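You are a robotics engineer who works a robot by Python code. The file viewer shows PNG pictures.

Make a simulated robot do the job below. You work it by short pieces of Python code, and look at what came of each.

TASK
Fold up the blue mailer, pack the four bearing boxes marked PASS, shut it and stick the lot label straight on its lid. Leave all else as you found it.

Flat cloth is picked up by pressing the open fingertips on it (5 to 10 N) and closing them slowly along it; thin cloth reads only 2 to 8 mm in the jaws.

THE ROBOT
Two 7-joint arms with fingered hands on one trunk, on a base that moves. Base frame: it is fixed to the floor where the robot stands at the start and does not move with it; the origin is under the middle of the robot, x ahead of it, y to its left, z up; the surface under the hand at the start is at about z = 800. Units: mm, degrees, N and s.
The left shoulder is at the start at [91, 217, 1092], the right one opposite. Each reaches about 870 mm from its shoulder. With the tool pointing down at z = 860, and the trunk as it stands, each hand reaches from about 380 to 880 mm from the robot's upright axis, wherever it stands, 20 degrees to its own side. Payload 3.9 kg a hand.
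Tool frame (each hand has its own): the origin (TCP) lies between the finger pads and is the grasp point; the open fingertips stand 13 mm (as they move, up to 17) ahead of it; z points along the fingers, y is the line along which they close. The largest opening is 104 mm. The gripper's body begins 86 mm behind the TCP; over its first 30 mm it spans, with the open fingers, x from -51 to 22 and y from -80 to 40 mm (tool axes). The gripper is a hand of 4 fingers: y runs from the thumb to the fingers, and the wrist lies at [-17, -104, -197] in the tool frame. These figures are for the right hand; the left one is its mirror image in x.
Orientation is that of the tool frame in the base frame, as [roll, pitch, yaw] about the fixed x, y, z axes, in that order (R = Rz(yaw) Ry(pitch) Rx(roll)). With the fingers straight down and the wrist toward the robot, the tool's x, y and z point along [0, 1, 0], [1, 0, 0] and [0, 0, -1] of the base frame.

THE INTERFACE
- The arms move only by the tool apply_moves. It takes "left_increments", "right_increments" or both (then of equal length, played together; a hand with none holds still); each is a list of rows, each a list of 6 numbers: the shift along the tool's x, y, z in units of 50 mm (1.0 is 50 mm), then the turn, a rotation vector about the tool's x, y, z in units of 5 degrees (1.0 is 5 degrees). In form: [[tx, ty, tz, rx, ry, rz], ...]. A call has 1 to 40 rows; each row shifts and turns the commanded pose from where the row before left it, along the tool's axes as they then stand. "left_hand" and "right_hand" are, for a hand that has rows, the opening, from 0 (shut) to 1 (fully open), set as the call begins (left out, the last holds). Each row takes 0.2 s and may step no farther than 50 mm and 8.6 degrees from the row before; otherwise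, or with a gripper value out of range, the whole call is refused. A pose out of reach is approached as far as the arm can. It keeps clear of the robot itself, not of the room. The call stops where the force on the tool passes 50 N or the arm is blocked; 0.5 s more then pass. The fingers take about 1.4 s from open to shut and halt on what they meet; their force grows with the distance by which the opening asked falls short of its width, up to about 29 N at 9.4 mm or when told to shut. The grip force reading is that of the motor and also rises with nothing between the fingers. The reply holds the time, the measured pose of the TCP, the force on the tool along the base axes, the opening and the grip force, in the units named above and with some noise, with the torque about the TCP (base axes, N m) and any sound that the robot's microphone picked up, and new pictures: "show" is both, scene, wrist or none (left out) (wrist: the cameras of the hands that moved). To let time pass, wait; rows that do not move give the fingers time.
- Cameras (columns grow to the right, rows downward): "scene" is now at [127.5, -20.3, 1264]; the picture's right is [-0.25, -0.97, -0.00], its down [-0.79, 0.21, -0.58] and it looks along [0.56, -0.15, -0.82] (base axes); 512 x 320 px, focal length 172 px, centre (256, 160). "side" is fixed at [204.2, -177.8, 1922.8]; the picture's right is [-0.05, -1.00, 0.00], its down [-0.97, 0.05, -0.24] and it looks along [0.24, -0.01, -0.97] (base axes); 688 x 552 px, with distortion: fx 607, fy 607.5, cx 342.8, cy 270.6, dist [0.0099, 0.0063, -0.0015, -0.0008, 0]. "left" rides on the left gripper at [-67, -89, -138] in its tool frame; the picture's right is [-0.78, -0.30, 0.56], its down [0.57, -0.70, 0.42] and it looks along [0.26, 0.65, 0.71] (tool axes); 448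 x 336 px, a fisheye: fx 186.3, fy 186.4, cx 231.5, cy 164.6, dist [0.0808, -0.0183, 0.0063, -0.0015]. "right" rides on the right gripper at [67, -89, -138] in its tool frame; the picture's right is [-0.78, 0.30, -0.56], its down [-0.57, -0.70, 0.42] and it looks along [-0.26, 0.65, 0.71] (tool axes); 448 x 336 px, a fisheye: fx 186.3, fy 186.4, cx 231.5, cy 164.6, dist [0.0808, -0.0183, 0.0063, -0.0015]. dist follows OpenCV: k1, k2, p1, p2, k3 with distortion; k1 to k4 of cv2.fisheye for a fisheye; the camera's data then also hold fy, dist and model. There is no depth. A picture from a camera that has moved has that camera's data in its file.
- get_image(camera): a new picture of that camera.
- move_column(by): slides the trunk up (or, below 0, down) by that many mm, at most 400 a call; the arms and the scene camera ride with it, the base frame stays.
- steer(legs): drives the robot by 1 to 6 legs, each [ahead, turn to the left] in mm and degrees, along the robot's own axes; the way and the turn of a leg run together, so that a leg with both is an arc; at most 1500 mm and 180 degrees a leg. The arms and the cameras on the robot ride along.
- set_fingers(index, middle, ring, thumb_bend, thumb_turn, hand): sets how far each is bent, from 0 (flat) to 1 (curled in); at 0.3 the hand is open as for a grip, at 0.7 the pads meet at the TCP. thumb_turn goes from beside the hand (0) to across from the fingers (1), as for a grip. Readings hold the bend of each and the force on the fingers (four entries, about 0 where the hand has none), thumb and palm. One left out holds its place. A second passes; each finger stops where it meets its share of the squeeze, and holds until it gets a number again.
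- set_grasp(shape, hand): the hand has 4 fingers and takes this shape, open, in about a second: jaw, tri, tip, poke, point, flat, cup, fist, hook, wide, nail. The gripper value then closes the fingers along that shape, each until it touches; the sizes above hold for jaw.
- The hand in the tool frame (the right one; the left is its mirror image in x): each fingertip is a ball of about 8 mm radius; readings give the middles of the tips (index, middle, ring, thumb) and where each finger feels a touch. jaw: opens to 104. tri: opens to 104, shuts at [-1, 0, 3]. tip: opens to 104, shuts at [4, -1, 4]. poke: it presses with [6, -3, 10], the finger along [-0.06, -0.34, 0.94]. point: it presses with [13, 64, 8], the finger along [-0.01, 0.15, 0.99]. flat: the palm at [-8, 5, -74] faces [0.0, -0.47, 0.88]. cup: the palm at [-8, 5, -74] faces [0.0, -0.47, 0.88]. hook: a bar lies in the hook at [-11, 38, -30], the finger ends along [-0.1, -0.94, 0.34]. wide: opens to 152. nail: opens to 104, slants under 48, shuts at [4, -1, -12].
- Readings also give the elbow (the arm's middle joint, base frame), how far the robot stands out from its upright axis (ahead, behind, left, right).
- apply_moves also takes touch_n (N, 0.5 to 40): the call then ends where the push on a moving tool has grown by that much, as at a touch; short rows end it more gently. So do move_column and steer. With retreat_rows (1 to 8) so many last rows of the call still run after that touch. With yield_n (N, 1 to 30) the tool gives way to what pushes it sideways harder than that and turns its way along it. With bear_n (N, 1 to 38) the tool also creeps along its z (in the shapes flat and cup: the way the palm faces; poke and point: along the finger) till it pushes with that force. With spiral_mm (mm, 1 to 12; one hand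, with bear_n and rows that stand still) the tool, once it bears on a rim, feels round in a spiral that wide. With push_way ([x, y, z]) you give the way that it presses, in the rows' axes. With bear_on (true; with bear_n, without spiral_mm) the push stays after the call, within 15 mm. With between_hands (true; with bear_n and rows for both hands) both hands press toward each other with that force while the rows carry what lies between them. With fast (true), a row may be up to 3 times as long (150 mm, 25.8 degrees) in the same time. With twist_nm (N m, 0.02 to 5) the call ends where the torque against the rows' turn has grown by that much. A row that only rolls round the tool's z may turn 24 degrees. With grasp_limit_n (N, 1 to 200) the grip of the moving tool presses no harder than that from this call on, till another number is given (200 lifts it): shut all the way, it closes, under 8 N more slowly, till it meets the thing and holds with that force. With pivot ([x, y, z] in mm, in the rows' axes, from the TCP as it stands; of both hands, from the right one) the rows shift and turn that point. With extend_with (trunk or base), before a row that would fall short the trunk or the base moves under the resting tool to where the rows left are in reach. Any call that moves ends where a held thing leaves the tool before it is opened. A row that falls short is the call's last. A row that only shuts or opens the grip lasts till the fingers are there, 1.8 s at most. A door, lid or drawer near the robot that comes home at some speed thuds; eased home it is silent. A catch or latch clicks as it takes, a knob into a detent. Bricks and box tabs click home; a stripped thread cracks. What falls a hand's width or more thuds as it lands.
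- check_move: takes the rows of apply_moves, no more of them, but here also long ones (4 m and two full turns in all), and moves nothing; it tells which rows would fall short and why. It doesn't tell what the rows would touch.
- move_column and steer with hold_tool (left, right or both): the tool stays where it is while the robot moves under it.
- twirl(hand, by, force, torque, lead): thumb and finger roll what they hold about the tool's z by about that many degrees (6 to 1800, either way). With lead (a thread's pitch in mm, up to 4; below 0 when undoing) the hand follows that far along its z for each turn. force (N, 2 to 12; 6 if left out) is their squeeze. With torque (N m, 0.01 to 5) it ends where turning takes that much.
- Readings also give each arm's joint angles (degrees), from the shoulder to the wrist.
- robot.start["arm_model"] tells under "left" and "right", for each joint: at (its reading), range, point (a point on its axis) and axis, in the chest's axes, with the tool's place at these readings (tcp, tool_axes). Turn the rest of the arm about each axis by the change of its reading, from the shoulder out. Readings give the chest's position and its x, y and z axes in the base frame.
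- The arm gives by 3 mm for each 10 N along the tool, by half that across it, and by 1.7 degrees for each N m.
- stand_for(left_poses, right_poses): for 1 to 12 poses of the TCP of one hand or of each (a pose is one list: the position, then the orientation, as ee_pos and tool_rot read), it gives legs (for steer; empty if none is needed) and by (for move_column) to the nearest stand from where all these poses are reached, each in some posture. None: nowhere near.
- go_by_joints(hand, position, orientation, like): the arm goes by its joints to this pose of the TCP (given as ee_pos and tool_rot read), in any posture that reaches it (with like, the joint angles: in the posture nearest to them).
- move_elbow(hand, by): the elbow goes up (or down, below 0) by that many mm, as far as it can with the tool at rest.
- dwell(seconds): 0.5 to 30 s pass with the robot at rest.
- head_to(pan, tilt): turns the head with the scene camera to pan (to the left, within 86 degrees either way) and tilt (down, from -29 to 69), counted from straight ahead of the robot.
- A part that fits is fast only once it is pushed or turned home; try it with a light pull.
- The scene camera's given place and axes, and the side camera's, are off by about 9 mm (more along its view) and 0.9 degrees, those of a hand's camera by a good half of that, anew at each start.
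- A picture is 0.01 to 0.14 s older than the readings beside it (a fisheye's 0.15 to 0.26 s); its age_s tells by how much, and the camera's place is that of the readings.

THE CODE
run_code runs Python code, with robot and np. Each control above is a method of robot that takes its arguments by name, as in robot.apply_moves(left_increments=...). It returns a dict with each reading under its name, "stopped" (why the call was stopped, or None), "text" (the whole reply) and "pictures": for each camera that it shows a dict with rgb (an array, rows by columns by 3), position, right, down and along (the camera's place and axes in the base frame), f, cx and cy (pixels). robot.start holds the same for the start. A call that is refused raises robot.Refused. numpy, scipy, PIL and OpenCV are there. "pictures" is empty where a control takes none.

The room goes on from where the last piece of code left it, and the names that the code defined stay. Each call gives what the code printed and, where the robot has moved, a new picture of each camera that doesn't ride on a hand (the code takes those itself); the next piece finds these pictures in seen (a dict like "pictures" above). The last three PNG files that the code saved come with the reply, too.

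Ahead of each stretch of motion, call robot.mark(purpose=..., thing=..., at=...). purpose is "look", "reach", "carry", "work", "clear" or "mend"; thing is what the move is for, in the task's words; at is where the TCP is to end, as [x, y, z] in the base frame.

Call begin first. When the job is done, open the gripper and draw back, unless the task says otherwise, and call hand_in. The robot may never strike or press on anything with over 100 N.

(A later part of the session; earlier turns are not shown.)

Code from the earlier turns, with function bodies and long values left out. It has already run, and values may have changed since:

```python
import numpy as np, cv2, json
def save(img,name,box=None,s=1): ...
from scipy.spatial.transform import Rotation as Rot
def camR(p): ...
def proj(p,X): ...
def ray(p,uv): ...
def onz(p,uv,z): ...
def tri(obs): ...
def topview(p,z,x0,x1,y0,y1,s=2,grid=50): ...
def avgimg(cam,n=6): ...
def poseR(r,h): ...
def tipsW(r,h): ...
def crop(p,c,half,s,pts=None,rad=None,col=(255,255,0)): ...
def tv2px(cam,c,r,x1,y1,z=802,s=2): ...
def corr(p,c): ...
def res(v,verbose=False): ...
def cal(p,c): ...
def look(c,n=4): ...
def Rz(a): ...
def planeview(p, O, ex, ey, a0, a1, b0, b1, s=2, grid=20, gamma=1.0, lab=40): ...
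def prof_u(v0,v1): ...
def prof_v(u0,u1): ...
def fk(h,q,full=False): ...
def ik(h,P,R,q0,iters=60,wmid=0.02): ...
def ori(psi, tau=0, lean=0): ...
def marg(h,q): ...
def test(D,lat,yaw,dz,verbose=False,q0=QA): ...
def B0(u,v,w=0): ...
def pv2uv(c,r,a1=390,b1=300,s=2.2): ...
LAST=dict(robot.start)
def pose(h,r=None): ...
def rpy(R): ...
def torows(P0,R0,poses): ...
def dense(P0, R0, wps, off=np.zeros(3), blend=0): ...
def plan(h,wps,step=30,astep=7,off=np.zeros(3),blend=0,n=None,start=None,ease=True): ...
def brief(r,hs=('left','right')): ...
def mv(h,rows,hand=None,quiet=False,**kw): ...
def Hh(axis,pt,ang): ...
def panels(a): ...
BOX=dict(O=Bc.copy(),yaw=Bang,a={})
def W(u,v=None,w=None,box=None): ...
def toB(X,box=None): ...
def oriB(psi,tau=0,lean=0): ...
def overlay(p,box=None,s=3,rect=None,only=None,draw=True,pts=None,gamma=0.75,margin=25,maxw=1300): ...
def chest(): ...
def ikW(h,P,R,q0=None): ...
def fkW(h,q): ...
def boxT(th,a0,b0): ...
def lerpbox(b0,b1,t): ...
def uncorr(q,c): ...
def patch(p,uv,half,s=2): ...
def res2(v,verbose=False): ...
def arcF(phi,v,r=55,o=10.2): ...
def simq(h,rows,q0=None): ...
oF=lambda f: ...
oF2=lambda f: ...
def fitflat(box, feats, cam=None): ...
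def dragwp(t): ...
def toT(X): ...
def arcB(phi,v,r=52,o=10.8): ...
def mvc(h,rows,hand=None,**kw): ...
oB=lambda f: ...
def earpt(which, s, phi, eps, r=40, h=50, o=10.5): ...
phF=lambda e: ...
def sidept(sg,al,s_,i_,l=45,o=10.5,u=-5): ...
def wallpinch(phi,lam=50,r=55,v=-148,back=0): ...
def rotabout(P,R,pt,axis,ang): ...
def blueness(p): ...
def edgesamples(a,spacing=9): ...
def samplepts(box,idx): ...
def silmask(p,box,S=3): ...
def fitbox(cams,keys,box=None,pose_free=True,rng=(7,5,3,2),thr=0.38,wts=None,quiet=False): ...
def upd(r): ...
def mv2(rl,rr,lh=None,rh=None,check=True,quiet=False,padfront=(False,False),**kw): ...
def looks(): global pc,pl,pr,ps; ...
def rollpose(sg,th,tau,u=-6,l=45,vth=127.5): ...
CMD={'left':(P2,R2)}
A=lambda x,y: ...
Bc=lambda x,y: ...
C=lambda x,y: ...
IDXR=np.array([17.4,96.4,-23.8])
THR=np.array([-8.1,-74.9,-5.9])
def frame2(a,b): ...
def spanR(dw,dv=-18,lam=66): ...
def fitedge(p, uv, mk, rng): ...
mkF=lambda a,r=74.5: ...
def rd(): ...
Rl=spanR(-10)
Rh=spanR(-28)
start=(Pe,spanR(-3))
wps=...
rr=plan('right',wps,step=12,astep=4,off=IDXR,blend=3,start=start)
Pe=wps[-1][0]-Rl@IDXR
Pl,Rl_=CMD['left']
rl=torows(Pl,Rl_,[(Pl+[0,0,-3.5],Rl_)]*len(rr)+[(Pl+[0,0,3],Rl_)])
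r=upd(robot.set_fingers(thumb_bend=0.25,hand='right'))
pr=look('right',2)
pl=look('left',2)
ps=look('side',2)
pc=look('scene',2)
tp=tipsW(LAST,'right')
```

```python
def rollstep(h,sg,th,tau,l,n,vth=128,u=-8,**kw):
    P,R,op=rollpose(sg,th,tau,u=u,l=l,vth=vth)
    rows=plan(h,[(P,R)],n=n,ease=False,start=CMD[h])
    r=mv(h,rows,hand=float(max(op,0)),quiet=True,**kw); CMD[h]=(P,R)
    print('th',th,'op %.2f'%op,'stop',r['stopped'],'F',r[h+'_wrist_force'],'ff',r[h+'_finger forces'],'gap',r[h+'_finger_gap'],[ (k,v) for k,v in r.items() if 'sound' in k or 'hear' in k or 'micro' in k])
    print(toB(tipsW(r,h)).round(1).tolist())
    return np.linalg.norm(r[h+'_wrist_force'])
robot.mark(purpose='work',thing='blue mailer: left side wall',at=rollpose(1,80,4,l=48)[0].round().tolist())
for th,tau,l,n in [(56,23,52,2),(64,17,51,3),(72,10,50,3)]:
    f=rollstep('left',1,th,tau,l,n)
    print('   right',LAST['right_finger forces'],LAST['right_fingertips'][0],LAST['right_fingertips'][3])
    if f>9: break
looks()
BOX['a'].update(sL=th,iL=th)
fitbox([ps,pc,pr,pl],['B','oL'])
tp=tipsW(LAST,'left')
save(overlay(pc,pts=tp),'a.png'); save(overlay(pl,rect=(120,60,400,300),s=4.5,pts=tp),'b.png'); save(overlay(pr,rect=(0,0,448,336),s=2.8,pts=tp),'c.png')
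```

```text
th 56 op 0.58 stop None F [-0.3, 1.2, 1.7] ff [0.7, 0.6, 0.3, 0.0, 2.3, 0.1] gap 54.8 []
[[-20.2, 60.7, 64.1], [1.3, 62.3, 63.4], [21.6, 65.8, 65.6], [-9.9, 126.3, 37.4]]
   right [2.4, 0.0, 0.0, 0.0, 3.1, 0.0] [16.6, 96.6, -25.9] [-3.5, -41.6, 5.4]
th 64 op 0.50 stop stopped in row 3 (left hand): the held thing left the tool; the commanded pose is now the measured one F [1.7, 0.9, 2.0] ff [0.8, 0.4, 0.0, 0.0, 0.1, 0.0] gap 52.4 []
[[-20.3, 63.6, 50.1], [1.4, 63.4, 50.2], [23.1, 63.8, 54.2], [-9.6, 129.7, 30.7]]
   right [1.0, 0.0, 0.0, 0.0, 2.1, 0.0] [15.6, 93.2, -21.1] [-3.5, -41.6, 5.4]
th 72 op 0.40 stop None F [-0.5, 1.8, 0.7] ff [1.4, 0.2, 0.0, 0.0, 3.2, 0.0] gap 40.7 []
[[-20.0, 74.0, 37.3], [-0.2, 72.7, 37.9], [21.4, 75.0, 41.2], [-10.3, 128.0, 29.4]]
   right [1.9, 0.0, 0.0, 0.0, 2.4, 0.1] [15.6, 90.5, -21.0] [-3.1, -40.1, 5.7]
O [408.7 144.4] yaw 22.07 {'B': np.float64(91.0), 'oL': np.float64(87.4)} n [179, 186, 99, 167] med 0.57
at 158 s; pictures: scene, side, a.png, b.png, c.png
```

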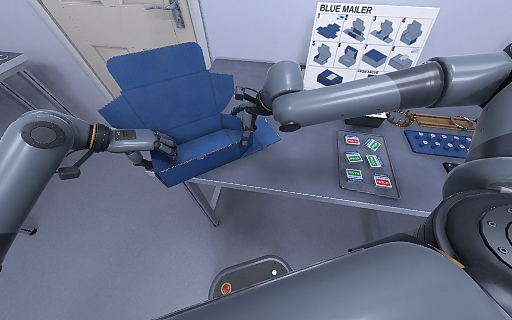

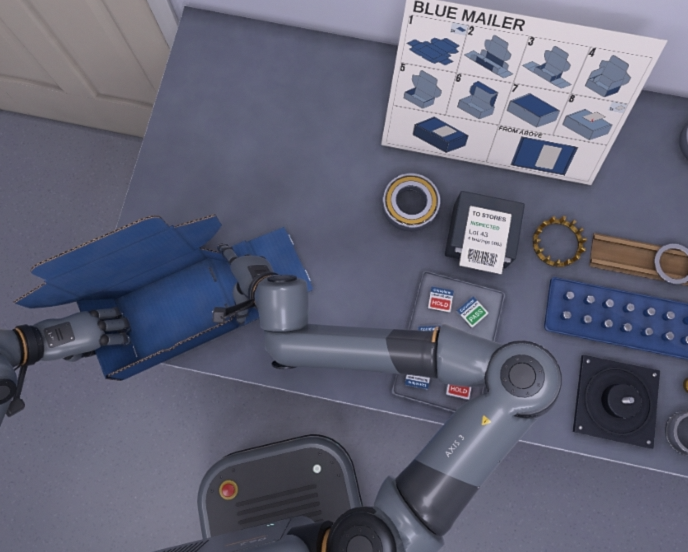

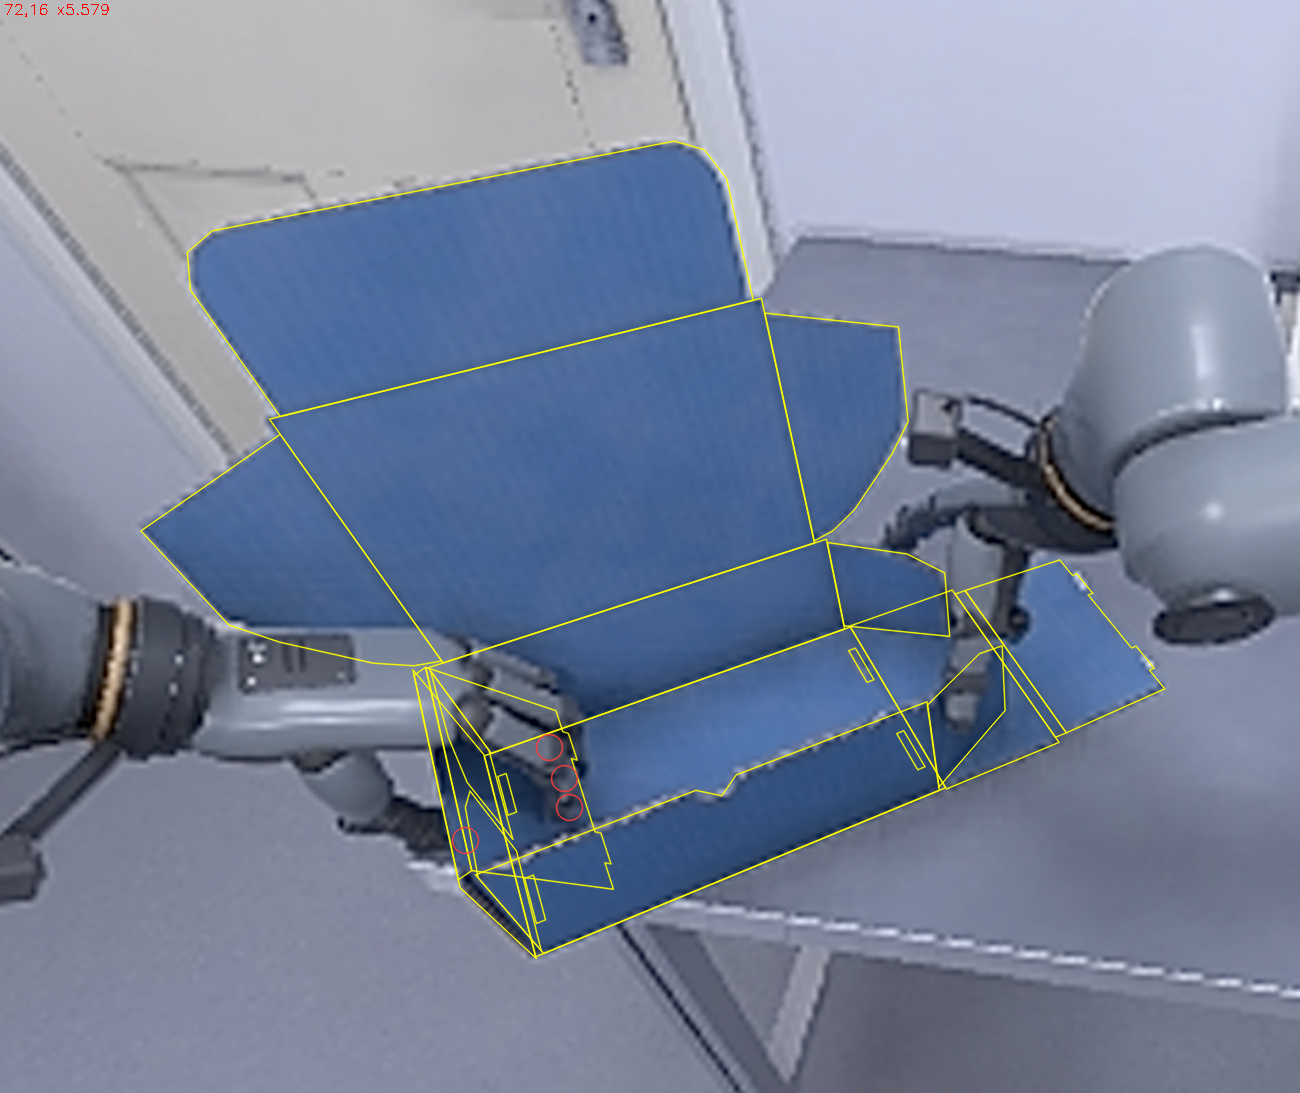

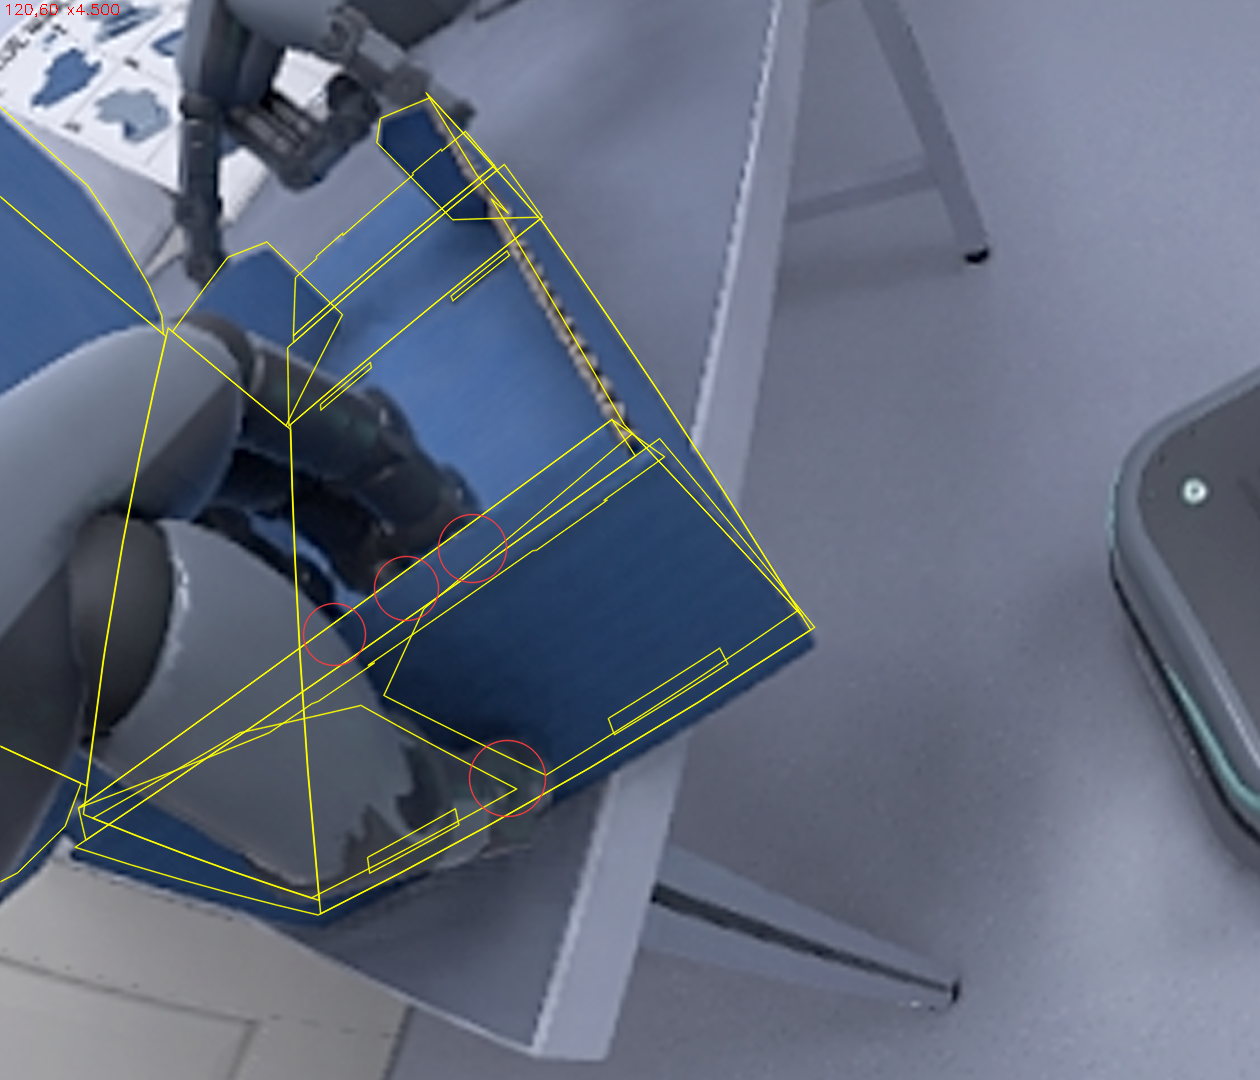

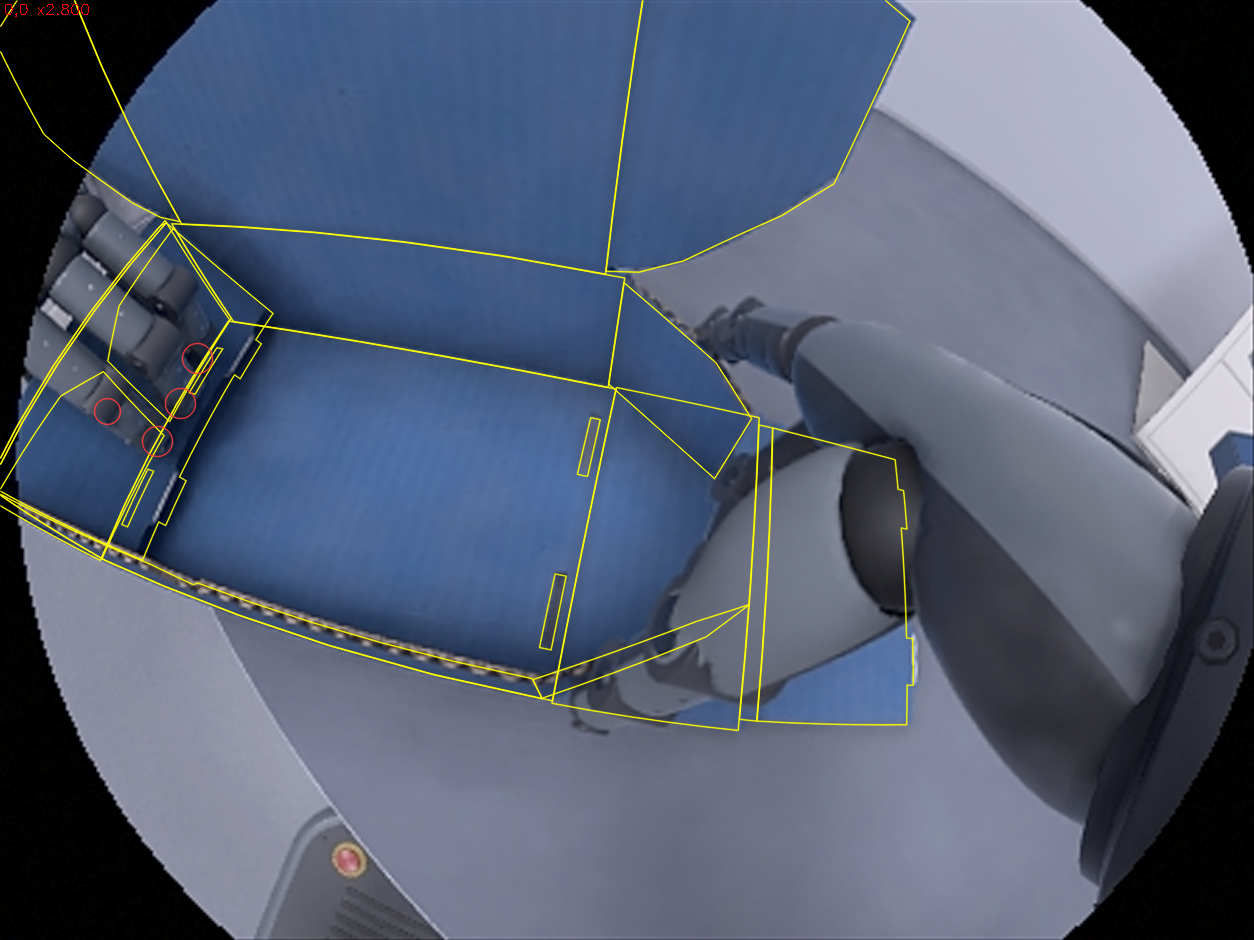

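```python
print(toB(pose('left')[0]).round(1))
Rq=oriB(-90,2); Pq=W(-8,112.3,31)
rows=plan('left',[(Pq,Rq)],n=2,ease=False)+[[0.]*6]*3
robot.mark(purpose='work',thing='blue mailer: press left inner wall against the ears',at=Pq.round().tolist())
r=mv('left',rows,hand=0.0,grasp_limit_n=200); CMD['left']=(Pq,Rq)
print(toB(tipsW(r,'left')).round(1))
print(r['text'][-600:])
looks()
BOX['a'].update(sL=90,iL=90,oL=90)
fitbox([ps,pc,pr,pl],['B','oL'])
tp=tipsW(LAST,'left')
save(overlay(pc,pts=tp),'a.png'); save(overlay(pl,rect=(120,60,400,300),s=4.5,pts=tp),'b.png'); save(overlay(pr,rect=(0,60,130,220),s=7,draw=False,gamma=0.5),'c.png')
```

```text
[-10.7 100.4  37. ]
t=159.1 stopped=None
left pos [359.2, 244.1, 833.2] rot [177.8, 0.0, 22.1] F [-2.1, 3.4, 0.9] T [0.03, -0.01, 0.02] gap 20.3 grip 23.5 ff [8.3, 3.6, 0.0, 0.0, 15.9, 0.1] q [19, 57, -13, 124, 88, -79, -31]
left_mean force: [-1.85, 2.02, 0.92]
left_touch: [[-8.4, 10.6, 3.4], [10.8, 10.6, 3.8], None, [-0.2, -6.1, 0.8]]
right_mean force: [0.29, -1.9, 1.45]
right_touch: [[16.9, 80.1, -25.1], None, None, [1.4, -32.8, -3.5]]
left joints allow a turn about the tool's z of: [170.0, -110.0]
[[-15.7  95.   28.4]
 [  3.3  94.   27.9]
 [ 21.8  92.7  33.2]
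 [ -8.1 122.7  30.3]]
 [[15.6, 90.5, -21.0], [-11.6, -13.4, -37.4], [-28.9, -15.6, -42.3], [-3.1, -40.1, 5.7]]
right_touch: [[16.9, 80.1, -25.1], -, -, [1.4, -32.8, -3.5]]
right_joint angles: [78.5, 78.7, -85.8, 133.7, 62.7, -48.3, 92.8]
right_elbow: [246.2, -412.4, 1124.8]
left joints allow a turn about the tool's z of: [170.0, -110.0]
trunk travel left (down, up): [-520.0, 420.0]
robot x, y, heading: [-78.2, -6.1, 10.0]
stands out: [610.0, 240.0, 535.0, 528.0]
chest position: [-81.6, -7.7, 1067.2]
chest axes: [[0.9848, 0.1737, 0.0005], [-0.1737, 0.9848, -0.0001], [-0.0005, 0.0, 1.0]]
head pan, tilt: [-14.7, 54.6]
O [410.3 144.9] yaw 21.55 {'B': np.float64(91.0), 'oL': np.float64(89.4)} n [180, 186, 99, 152] med 0.5
at 159 s; pictures: scene, side, a.png, b.png, c.png
```

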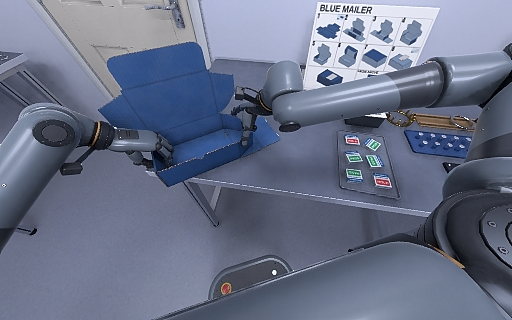

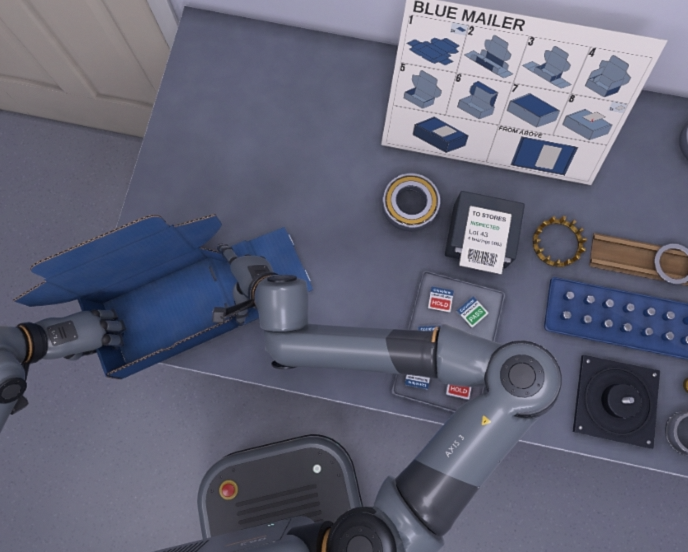

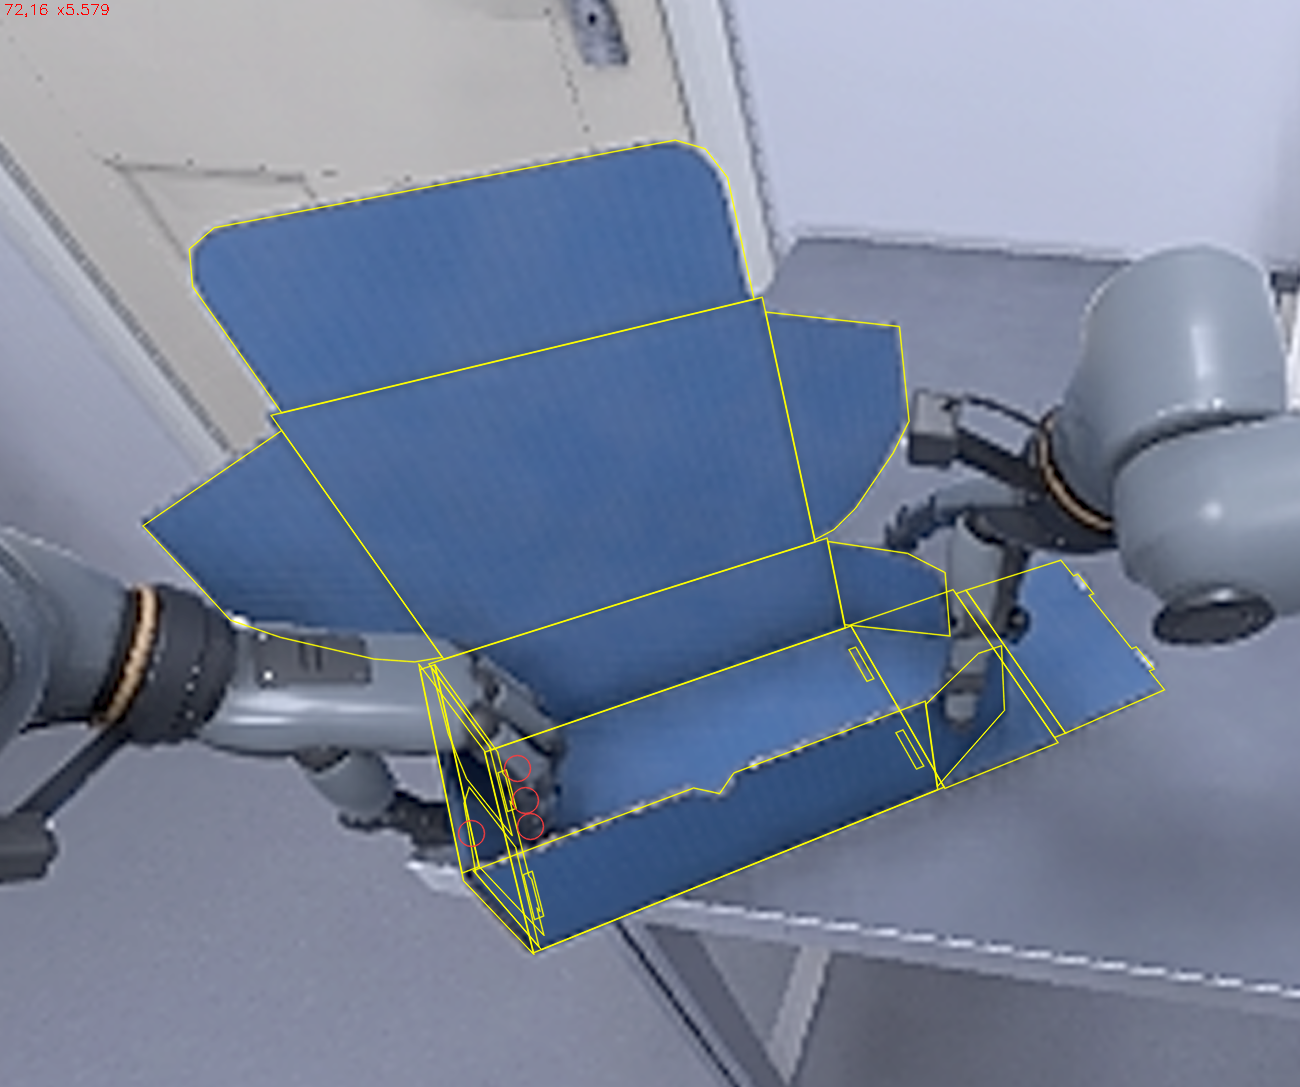

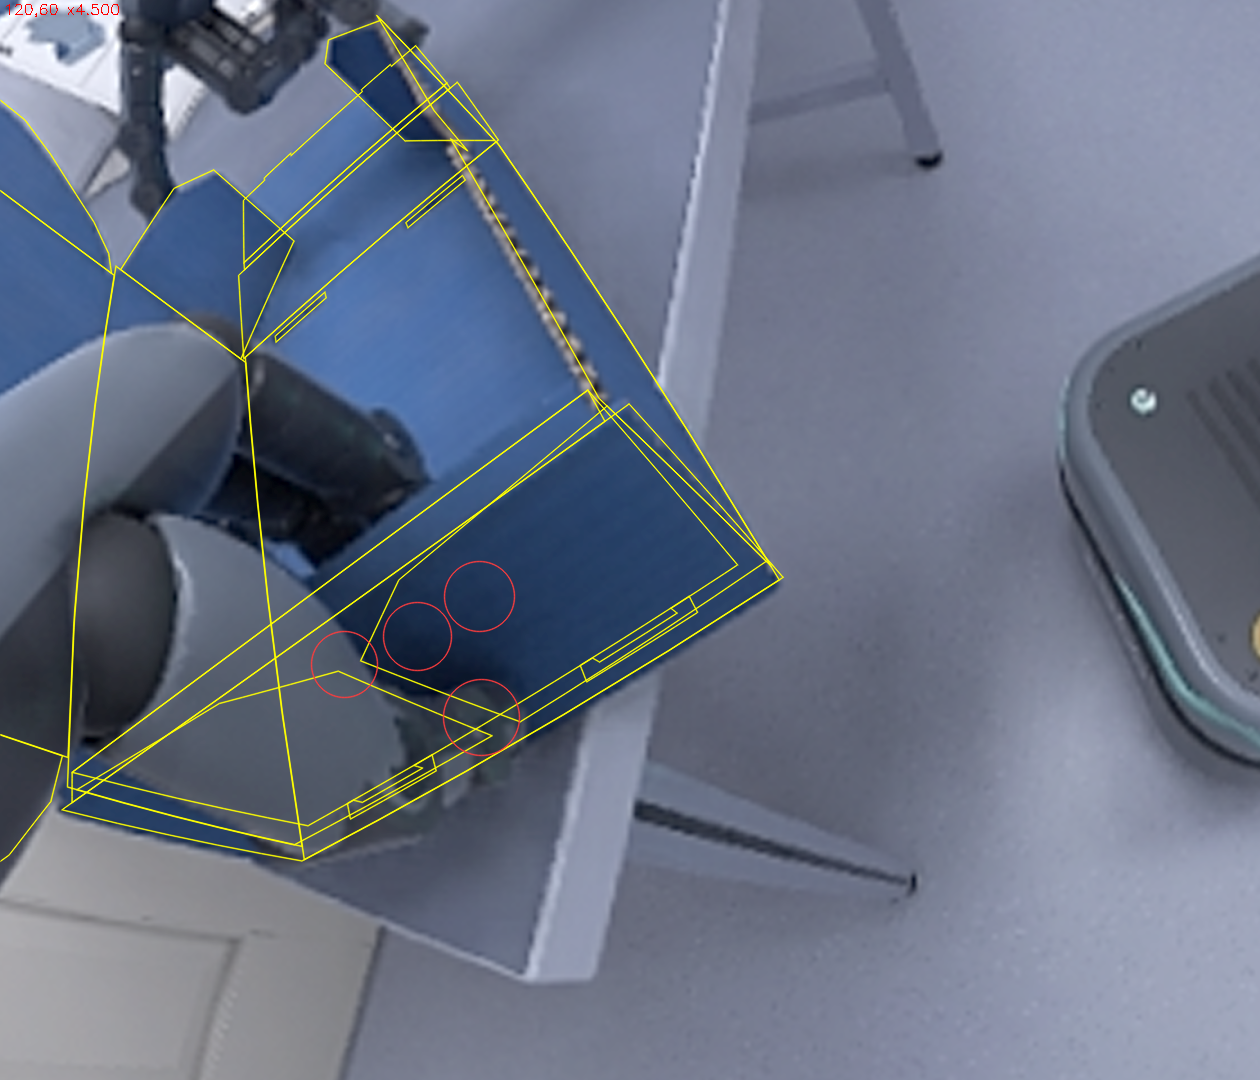

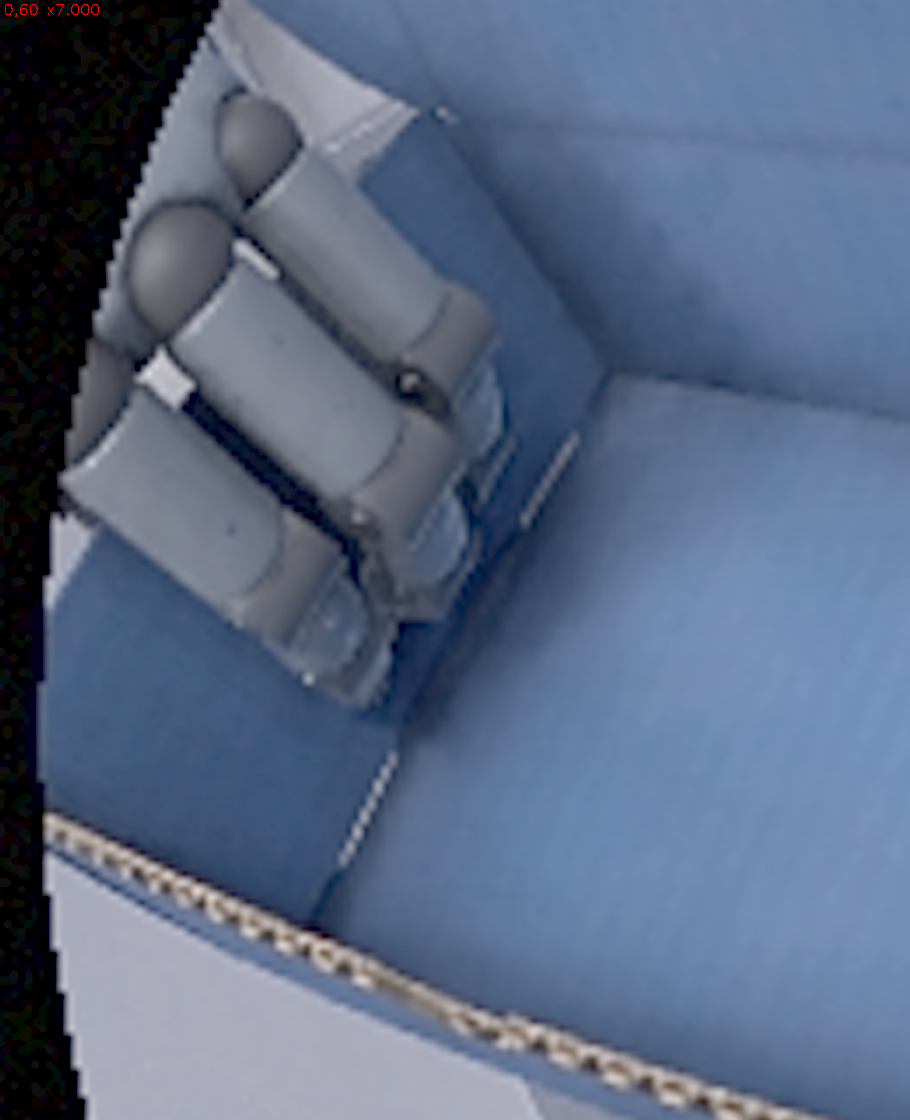

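```python
for uv in [(577,437),(524,525),(393,757),(343,862)]:
    print([toB(np.ravel(onz(pr,(uv[0]/7,60+uv[1]/7),802.3+w))).round(1) for w in (0,1.5,3)])
pl=look('left',8); pr=look('right',8); ps=look('side',8)
save(overlay(pl,rect=(190,120,310,240),s=9,draw=False,gamma=0.5),'b.png'); save(overlay(pr,rect=(20,100,110,200),s=11,gamma=0.5),'c.png');save(overlay(ps,rect=(70,290,150,390),s=10,draw=False,gamma=0.5),'a.png')
```

```text
[array([ 56.3, 104.3,   0. ]), array([ 55.4, 102.7,   1.5]), array([ 54.4, 101.1,   3. ])]
[array([ 31.8, 103.7,   0. ]), array([ 31. , 102.1,   1.5]), array([ 30.2, 100.6,   3. ])]
[array([-25.7, 104.5,   0. ]), array([-26.1, 102.9,   1.5]), array([-26.5, 101.3,   3. ])]
[array([-49.2, 104.3,   0. ]), array([-49.4, 102.7,   1.5]), array([-49.6, 101.1,   3. ])]
at 159 s; pictures: b.png, c.png, a.png
```

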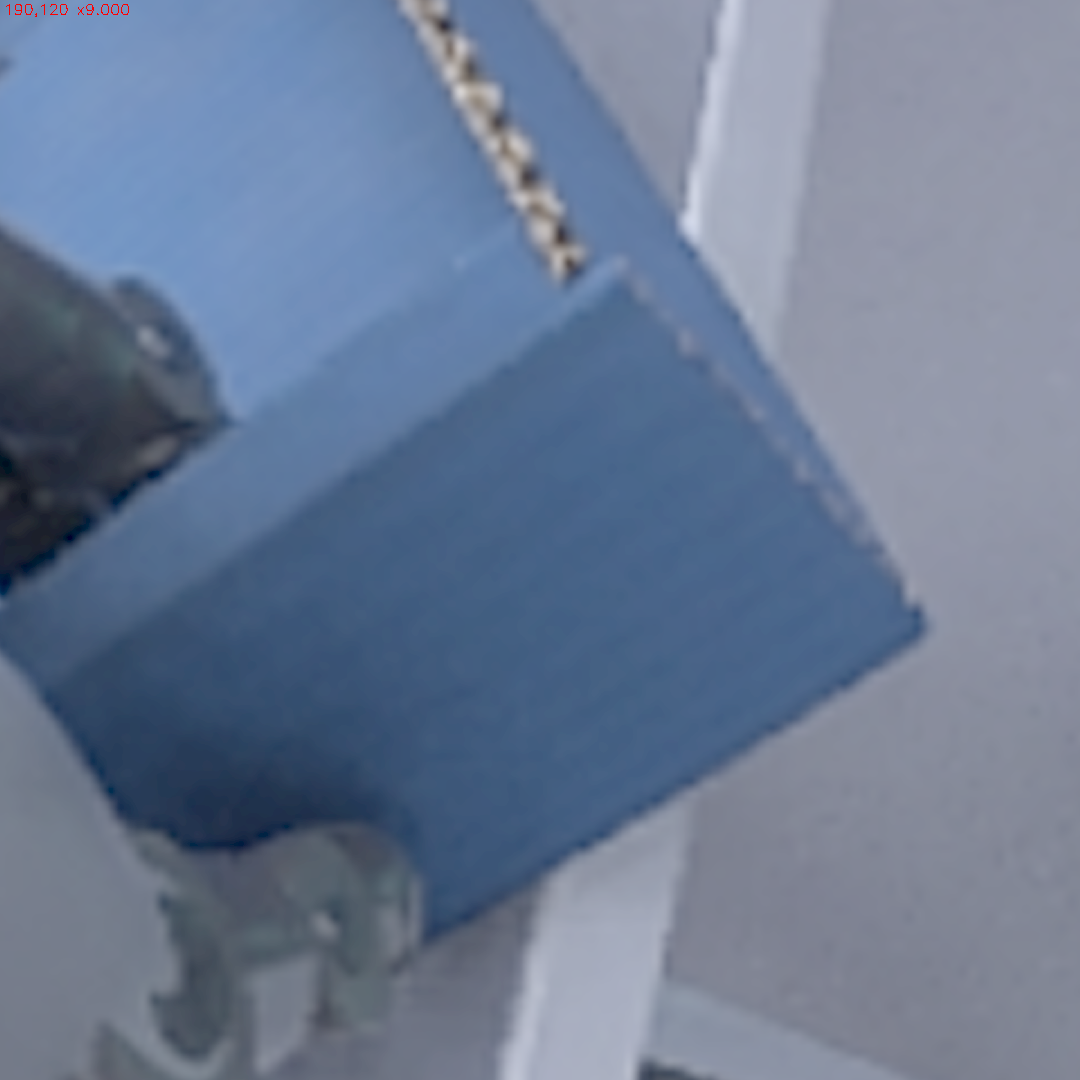

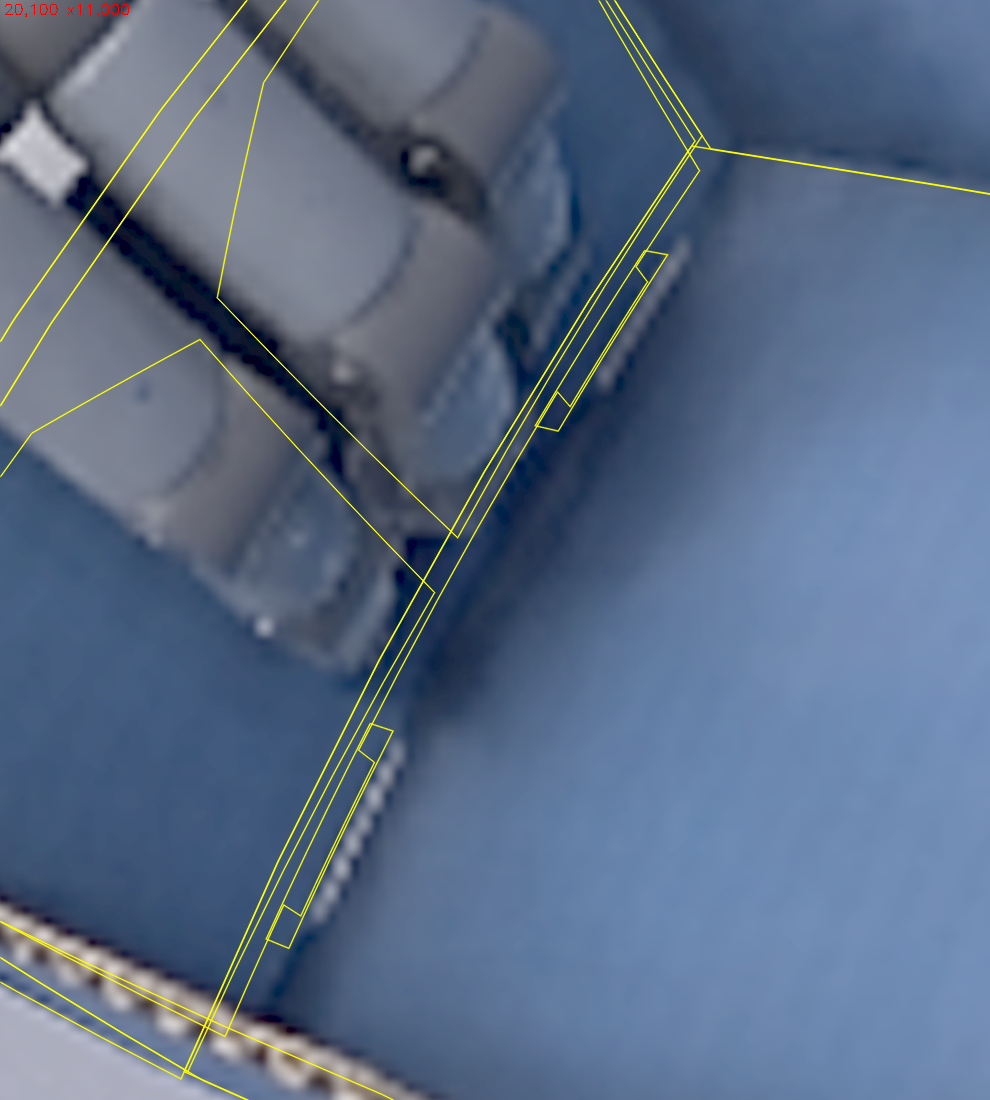

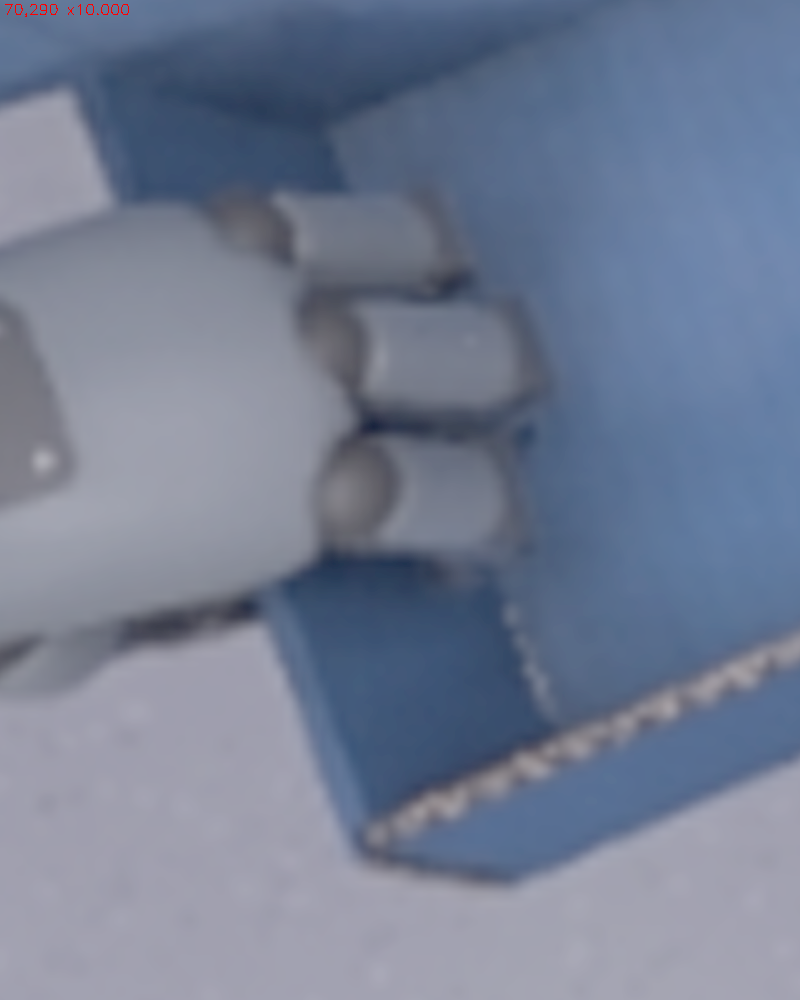

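```python
Pq,Rq=CMD['left']
vax=Rz(BOX['yaw'])[:,1]
Pq2=Pq+3*vax+[0,0,-2]; Rq2=Rq@Rot.from_euler('x',-5,degrees=True).as_matrix()
rows=plan('left',[(Pq2,Rq2)],n=2,ease=False,start=(Pq,Rq))+[[0.]*6]*2
robot.mark(purpose='work',thing='blue mailer: press left inner wall against the ears',at=Pq2.round().tolist())
r=mv('left',rows); CMD['left']=(Pq2,Rq2)
print(toB(tipsW(r,'left')).round(1),r['left_bend'],r['right_finger forces'])
pl=look('left',4); pr=look('right',4); ps=look('side',4)
save(overlay(pl,rect=(190,120,310,240),s=9,draw=False,gamma=0.5),'b.png'); save(overlay(pr,rect=(20,100,110,200),s=11,gamma=0.5,draw=False),'c.png')
```

```text
t=160.4 stopped=None
left pos [359.7, 249.3, 832.7] rot [173.1, -0.4, 21.9] F [0.5, 0.8, 3.0] T [0.15, 0.02, -0.02] gap 16.2 grip 28.5 ff [12.4, 7.1, 3.8, 0.0, 25.2, 0.0] q [15, 56, -10, 124, 91, -76, -35]
left_mean force: [1.12, 1.04, 2.88]
left_touch: [[-8.3, 10.3, 3.1], [11.2, 9.9, 3.1], [31.3, 9.4, 0.7], [0.2, -4.4, 1.2]]
right_mean force: [0.14, -1.19, 1.68]
right_touch: [[16.4, 80.3, -24.9], None, None, [3.2, -31.9, -4.3]]
left joints allow a turn about the tool's z of: [170.0, -120.0]
[[-17.1 100.2  29.4]
 [  2.7 100.4  29.9]
 [ 22.7 100.1  33.1]
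 [ -7.3 126.1  30.4]] [0.65, 0.65, 0.64, 0.65, 1.0] [1.7, 0.1, 0.0, 0.1, 1.7, 0.0]
at 160 s; pictures: scene, side, b.png, c.png
```

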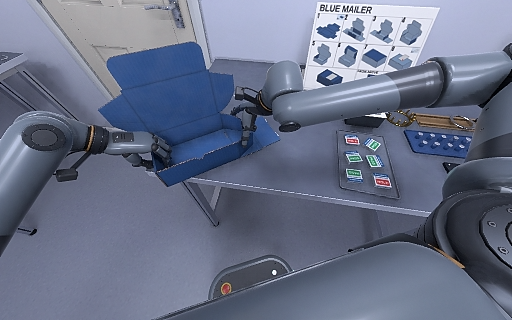

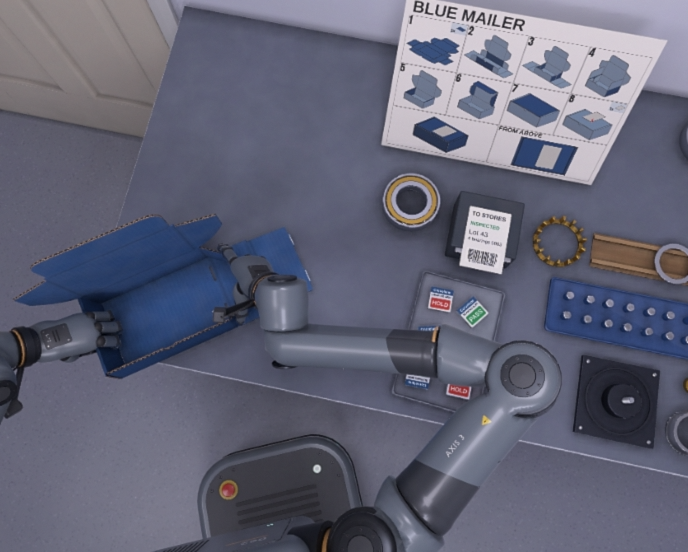

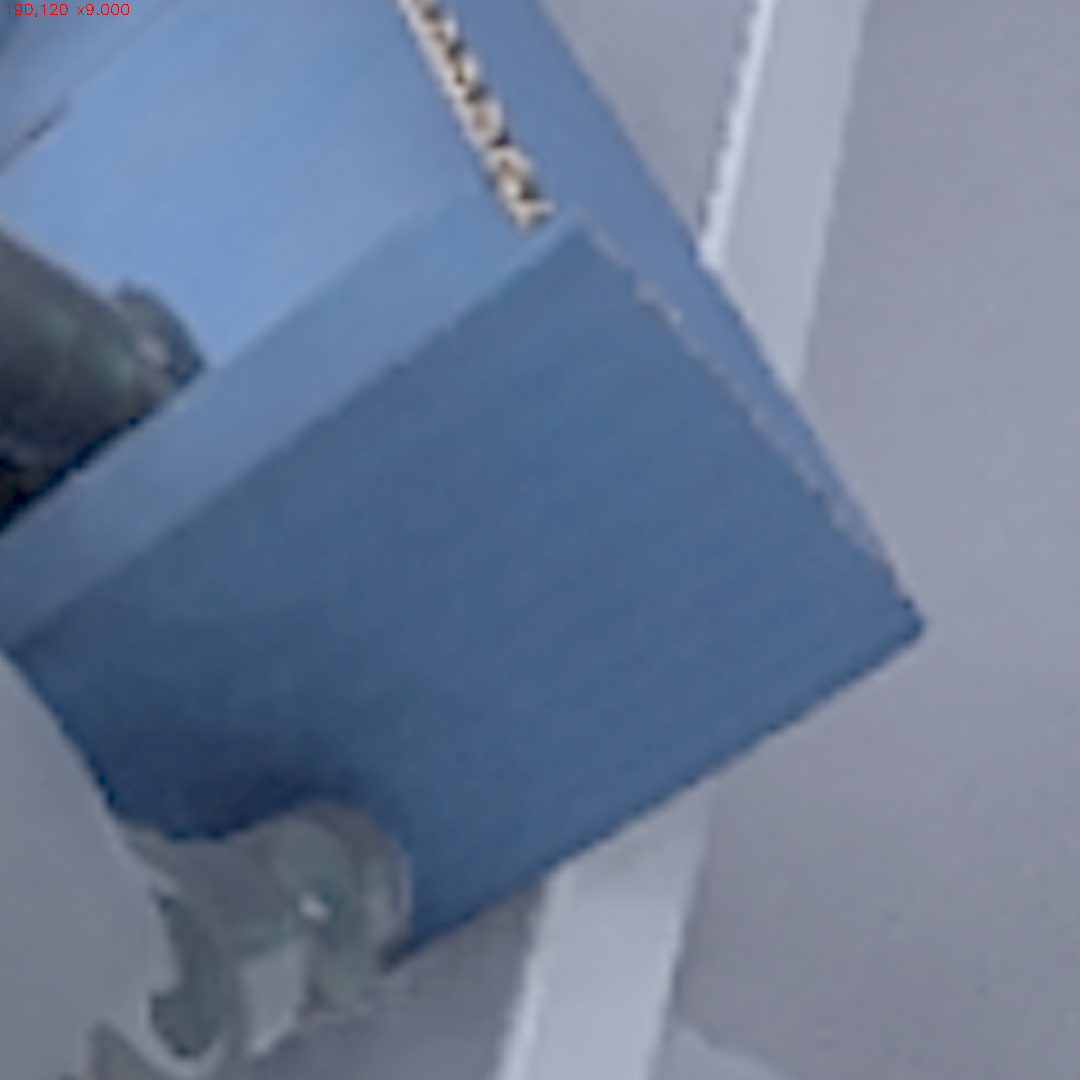

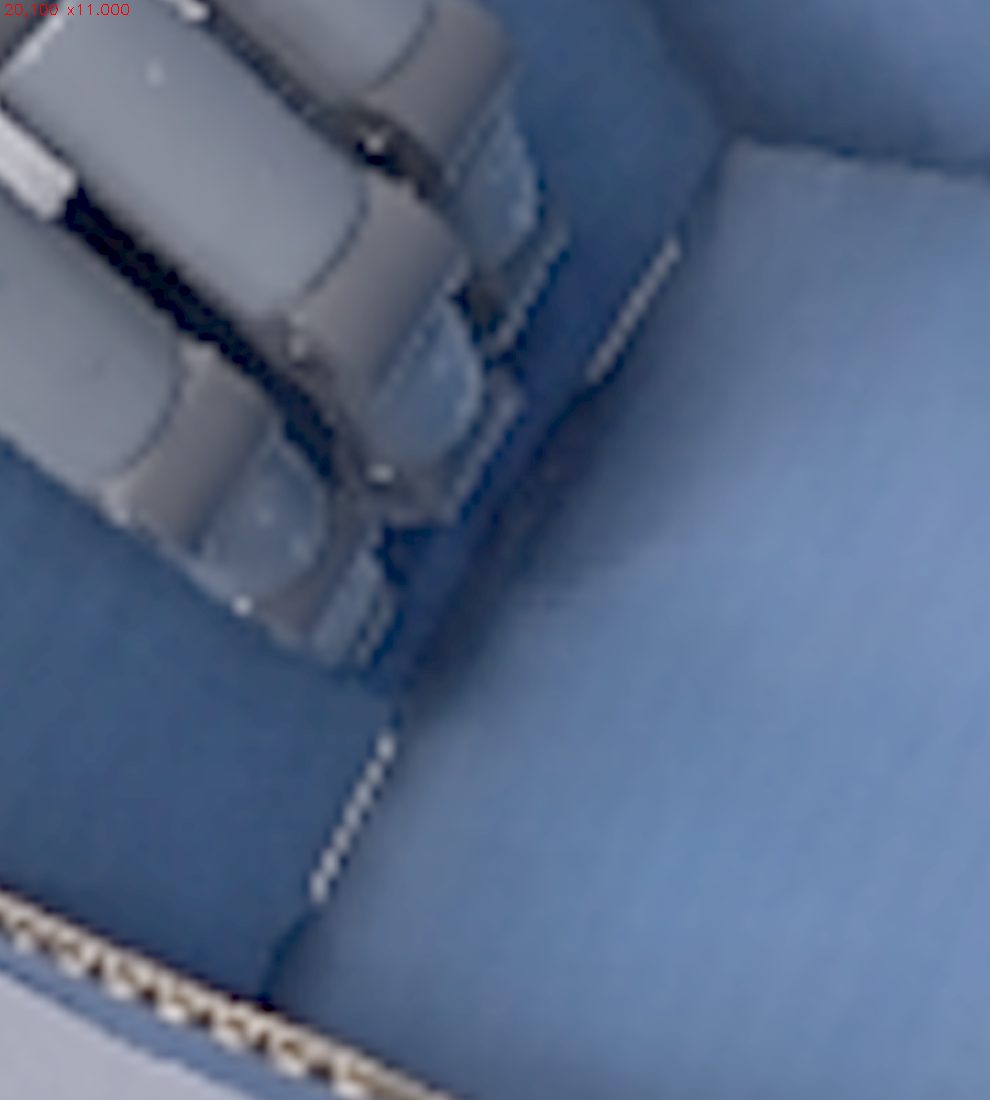

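```python
pc=look('scene',6); pl=look('left',8); pr=look('right',8); ps=look('side',8)
fitbox([ps,pc,pr,pl],['B','oL'])
def onu(p,uv,u,ax=0):
    d=ray(p,uv)[0]@Rz(BOX['yaw']); o=toB(p['position']); t=(u-o[ax])/d[ax]; return o+t*d
Lp=lambda x,y:(190+x/9,120+y/9)
print('outer top',onu(pl,Lp(578,228),-75).round(1),'outer bottom',onu(pl,Lp(925,628),-75).round(1))
print('strip inner',onu(pl,Lp(470,188),-70.5).round(1), 'wall top end',onu(pl,Lp(540,218),-70.5).round(1))
print(toB(pl['position']).round(1),toB(pr['position']).round(1))
for uv in [(673,245),(594,378),(388,740),(318,895),(728,140)]:
    print([toB(np.ravel(onz(pr,(20+uv[0]/11,100+uv[1]/11),802.3+w))).round(1) for w in (0,1.5,3)])
def stretch(p,rect,s,lo=2,hi=98):
    M=np.array([[s,0,-rect[0]*s],[0,s,-rect[1]*s]],float)
    im=cv2.warpAffine(p['rgb'].astype(np.float32),M,(int((rect[2]-rect[0])*s),int((rect[3]-rect[1])*s)),flags=cv2.INTER_CUBIC)
    a,b=np.percentile(im,lo),np.percentile(im,hi); im=np.clip((im-a)/(b-a),0,1)**0.7
    im=np.ascontiguousarray((255*im).astype(np.uint8)); cv2.putText(im,'%d,%d x%.2f'%(rect[0],rect[1],s),(3,14),0,0.5,(255,0,0),1); return im
save(stretch(pl,(215,120,275,170),18,2,90),'a.png'); save(stretch(pr,(35,65,100,135),15,1,90),'b.png'); save(overlay(pl,rect=(190,120,310,240),s=9,gamma=0.5),'c.png')
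```

```text
O [411.  145.1] yaw 21.42 {'B': np.float64(91.0), 'oL': np.float64(89.5)} n [181, 190, 100, 157] med 0.54
outer top [-75.  122.6  78.2] outer bottom [-75.  124.8  11. ]
strip inner [-70.5 118.9  84.3] wall top end [-70.5 105.4  67.1]
[-89.4 216.2 157.4] [ -80.4 -122.7  212.3]
[array([ 55.2, 106.7,   0. ]), array([ 54.2, 105.1,   1.5]), array([ 53.3, 103.5,   3. ])]
[array([ 31.6, 105.8,   0. ]), array([ 30.8, 104.2,   1.5]), array([ 30. , 102.6,   3. ])]
[array([-25.8, 106.5,   0. ]), array([-26.2, 104.9,   1.5]), array([-26.6, 103.2,   3. ])]
[array([-47.8, 105.5,   0. ]), array([-48. , 103.9,   1.5]), array([-48.3, 102.3,   3. ])]
[array([ 75. , 109.5,   0. ]), array([ 73.9, 107.9,   1.5]), array([ 72.8, 106.3,   3. ])]
at 160 s; pictures: a.png, b.png, c.png
```

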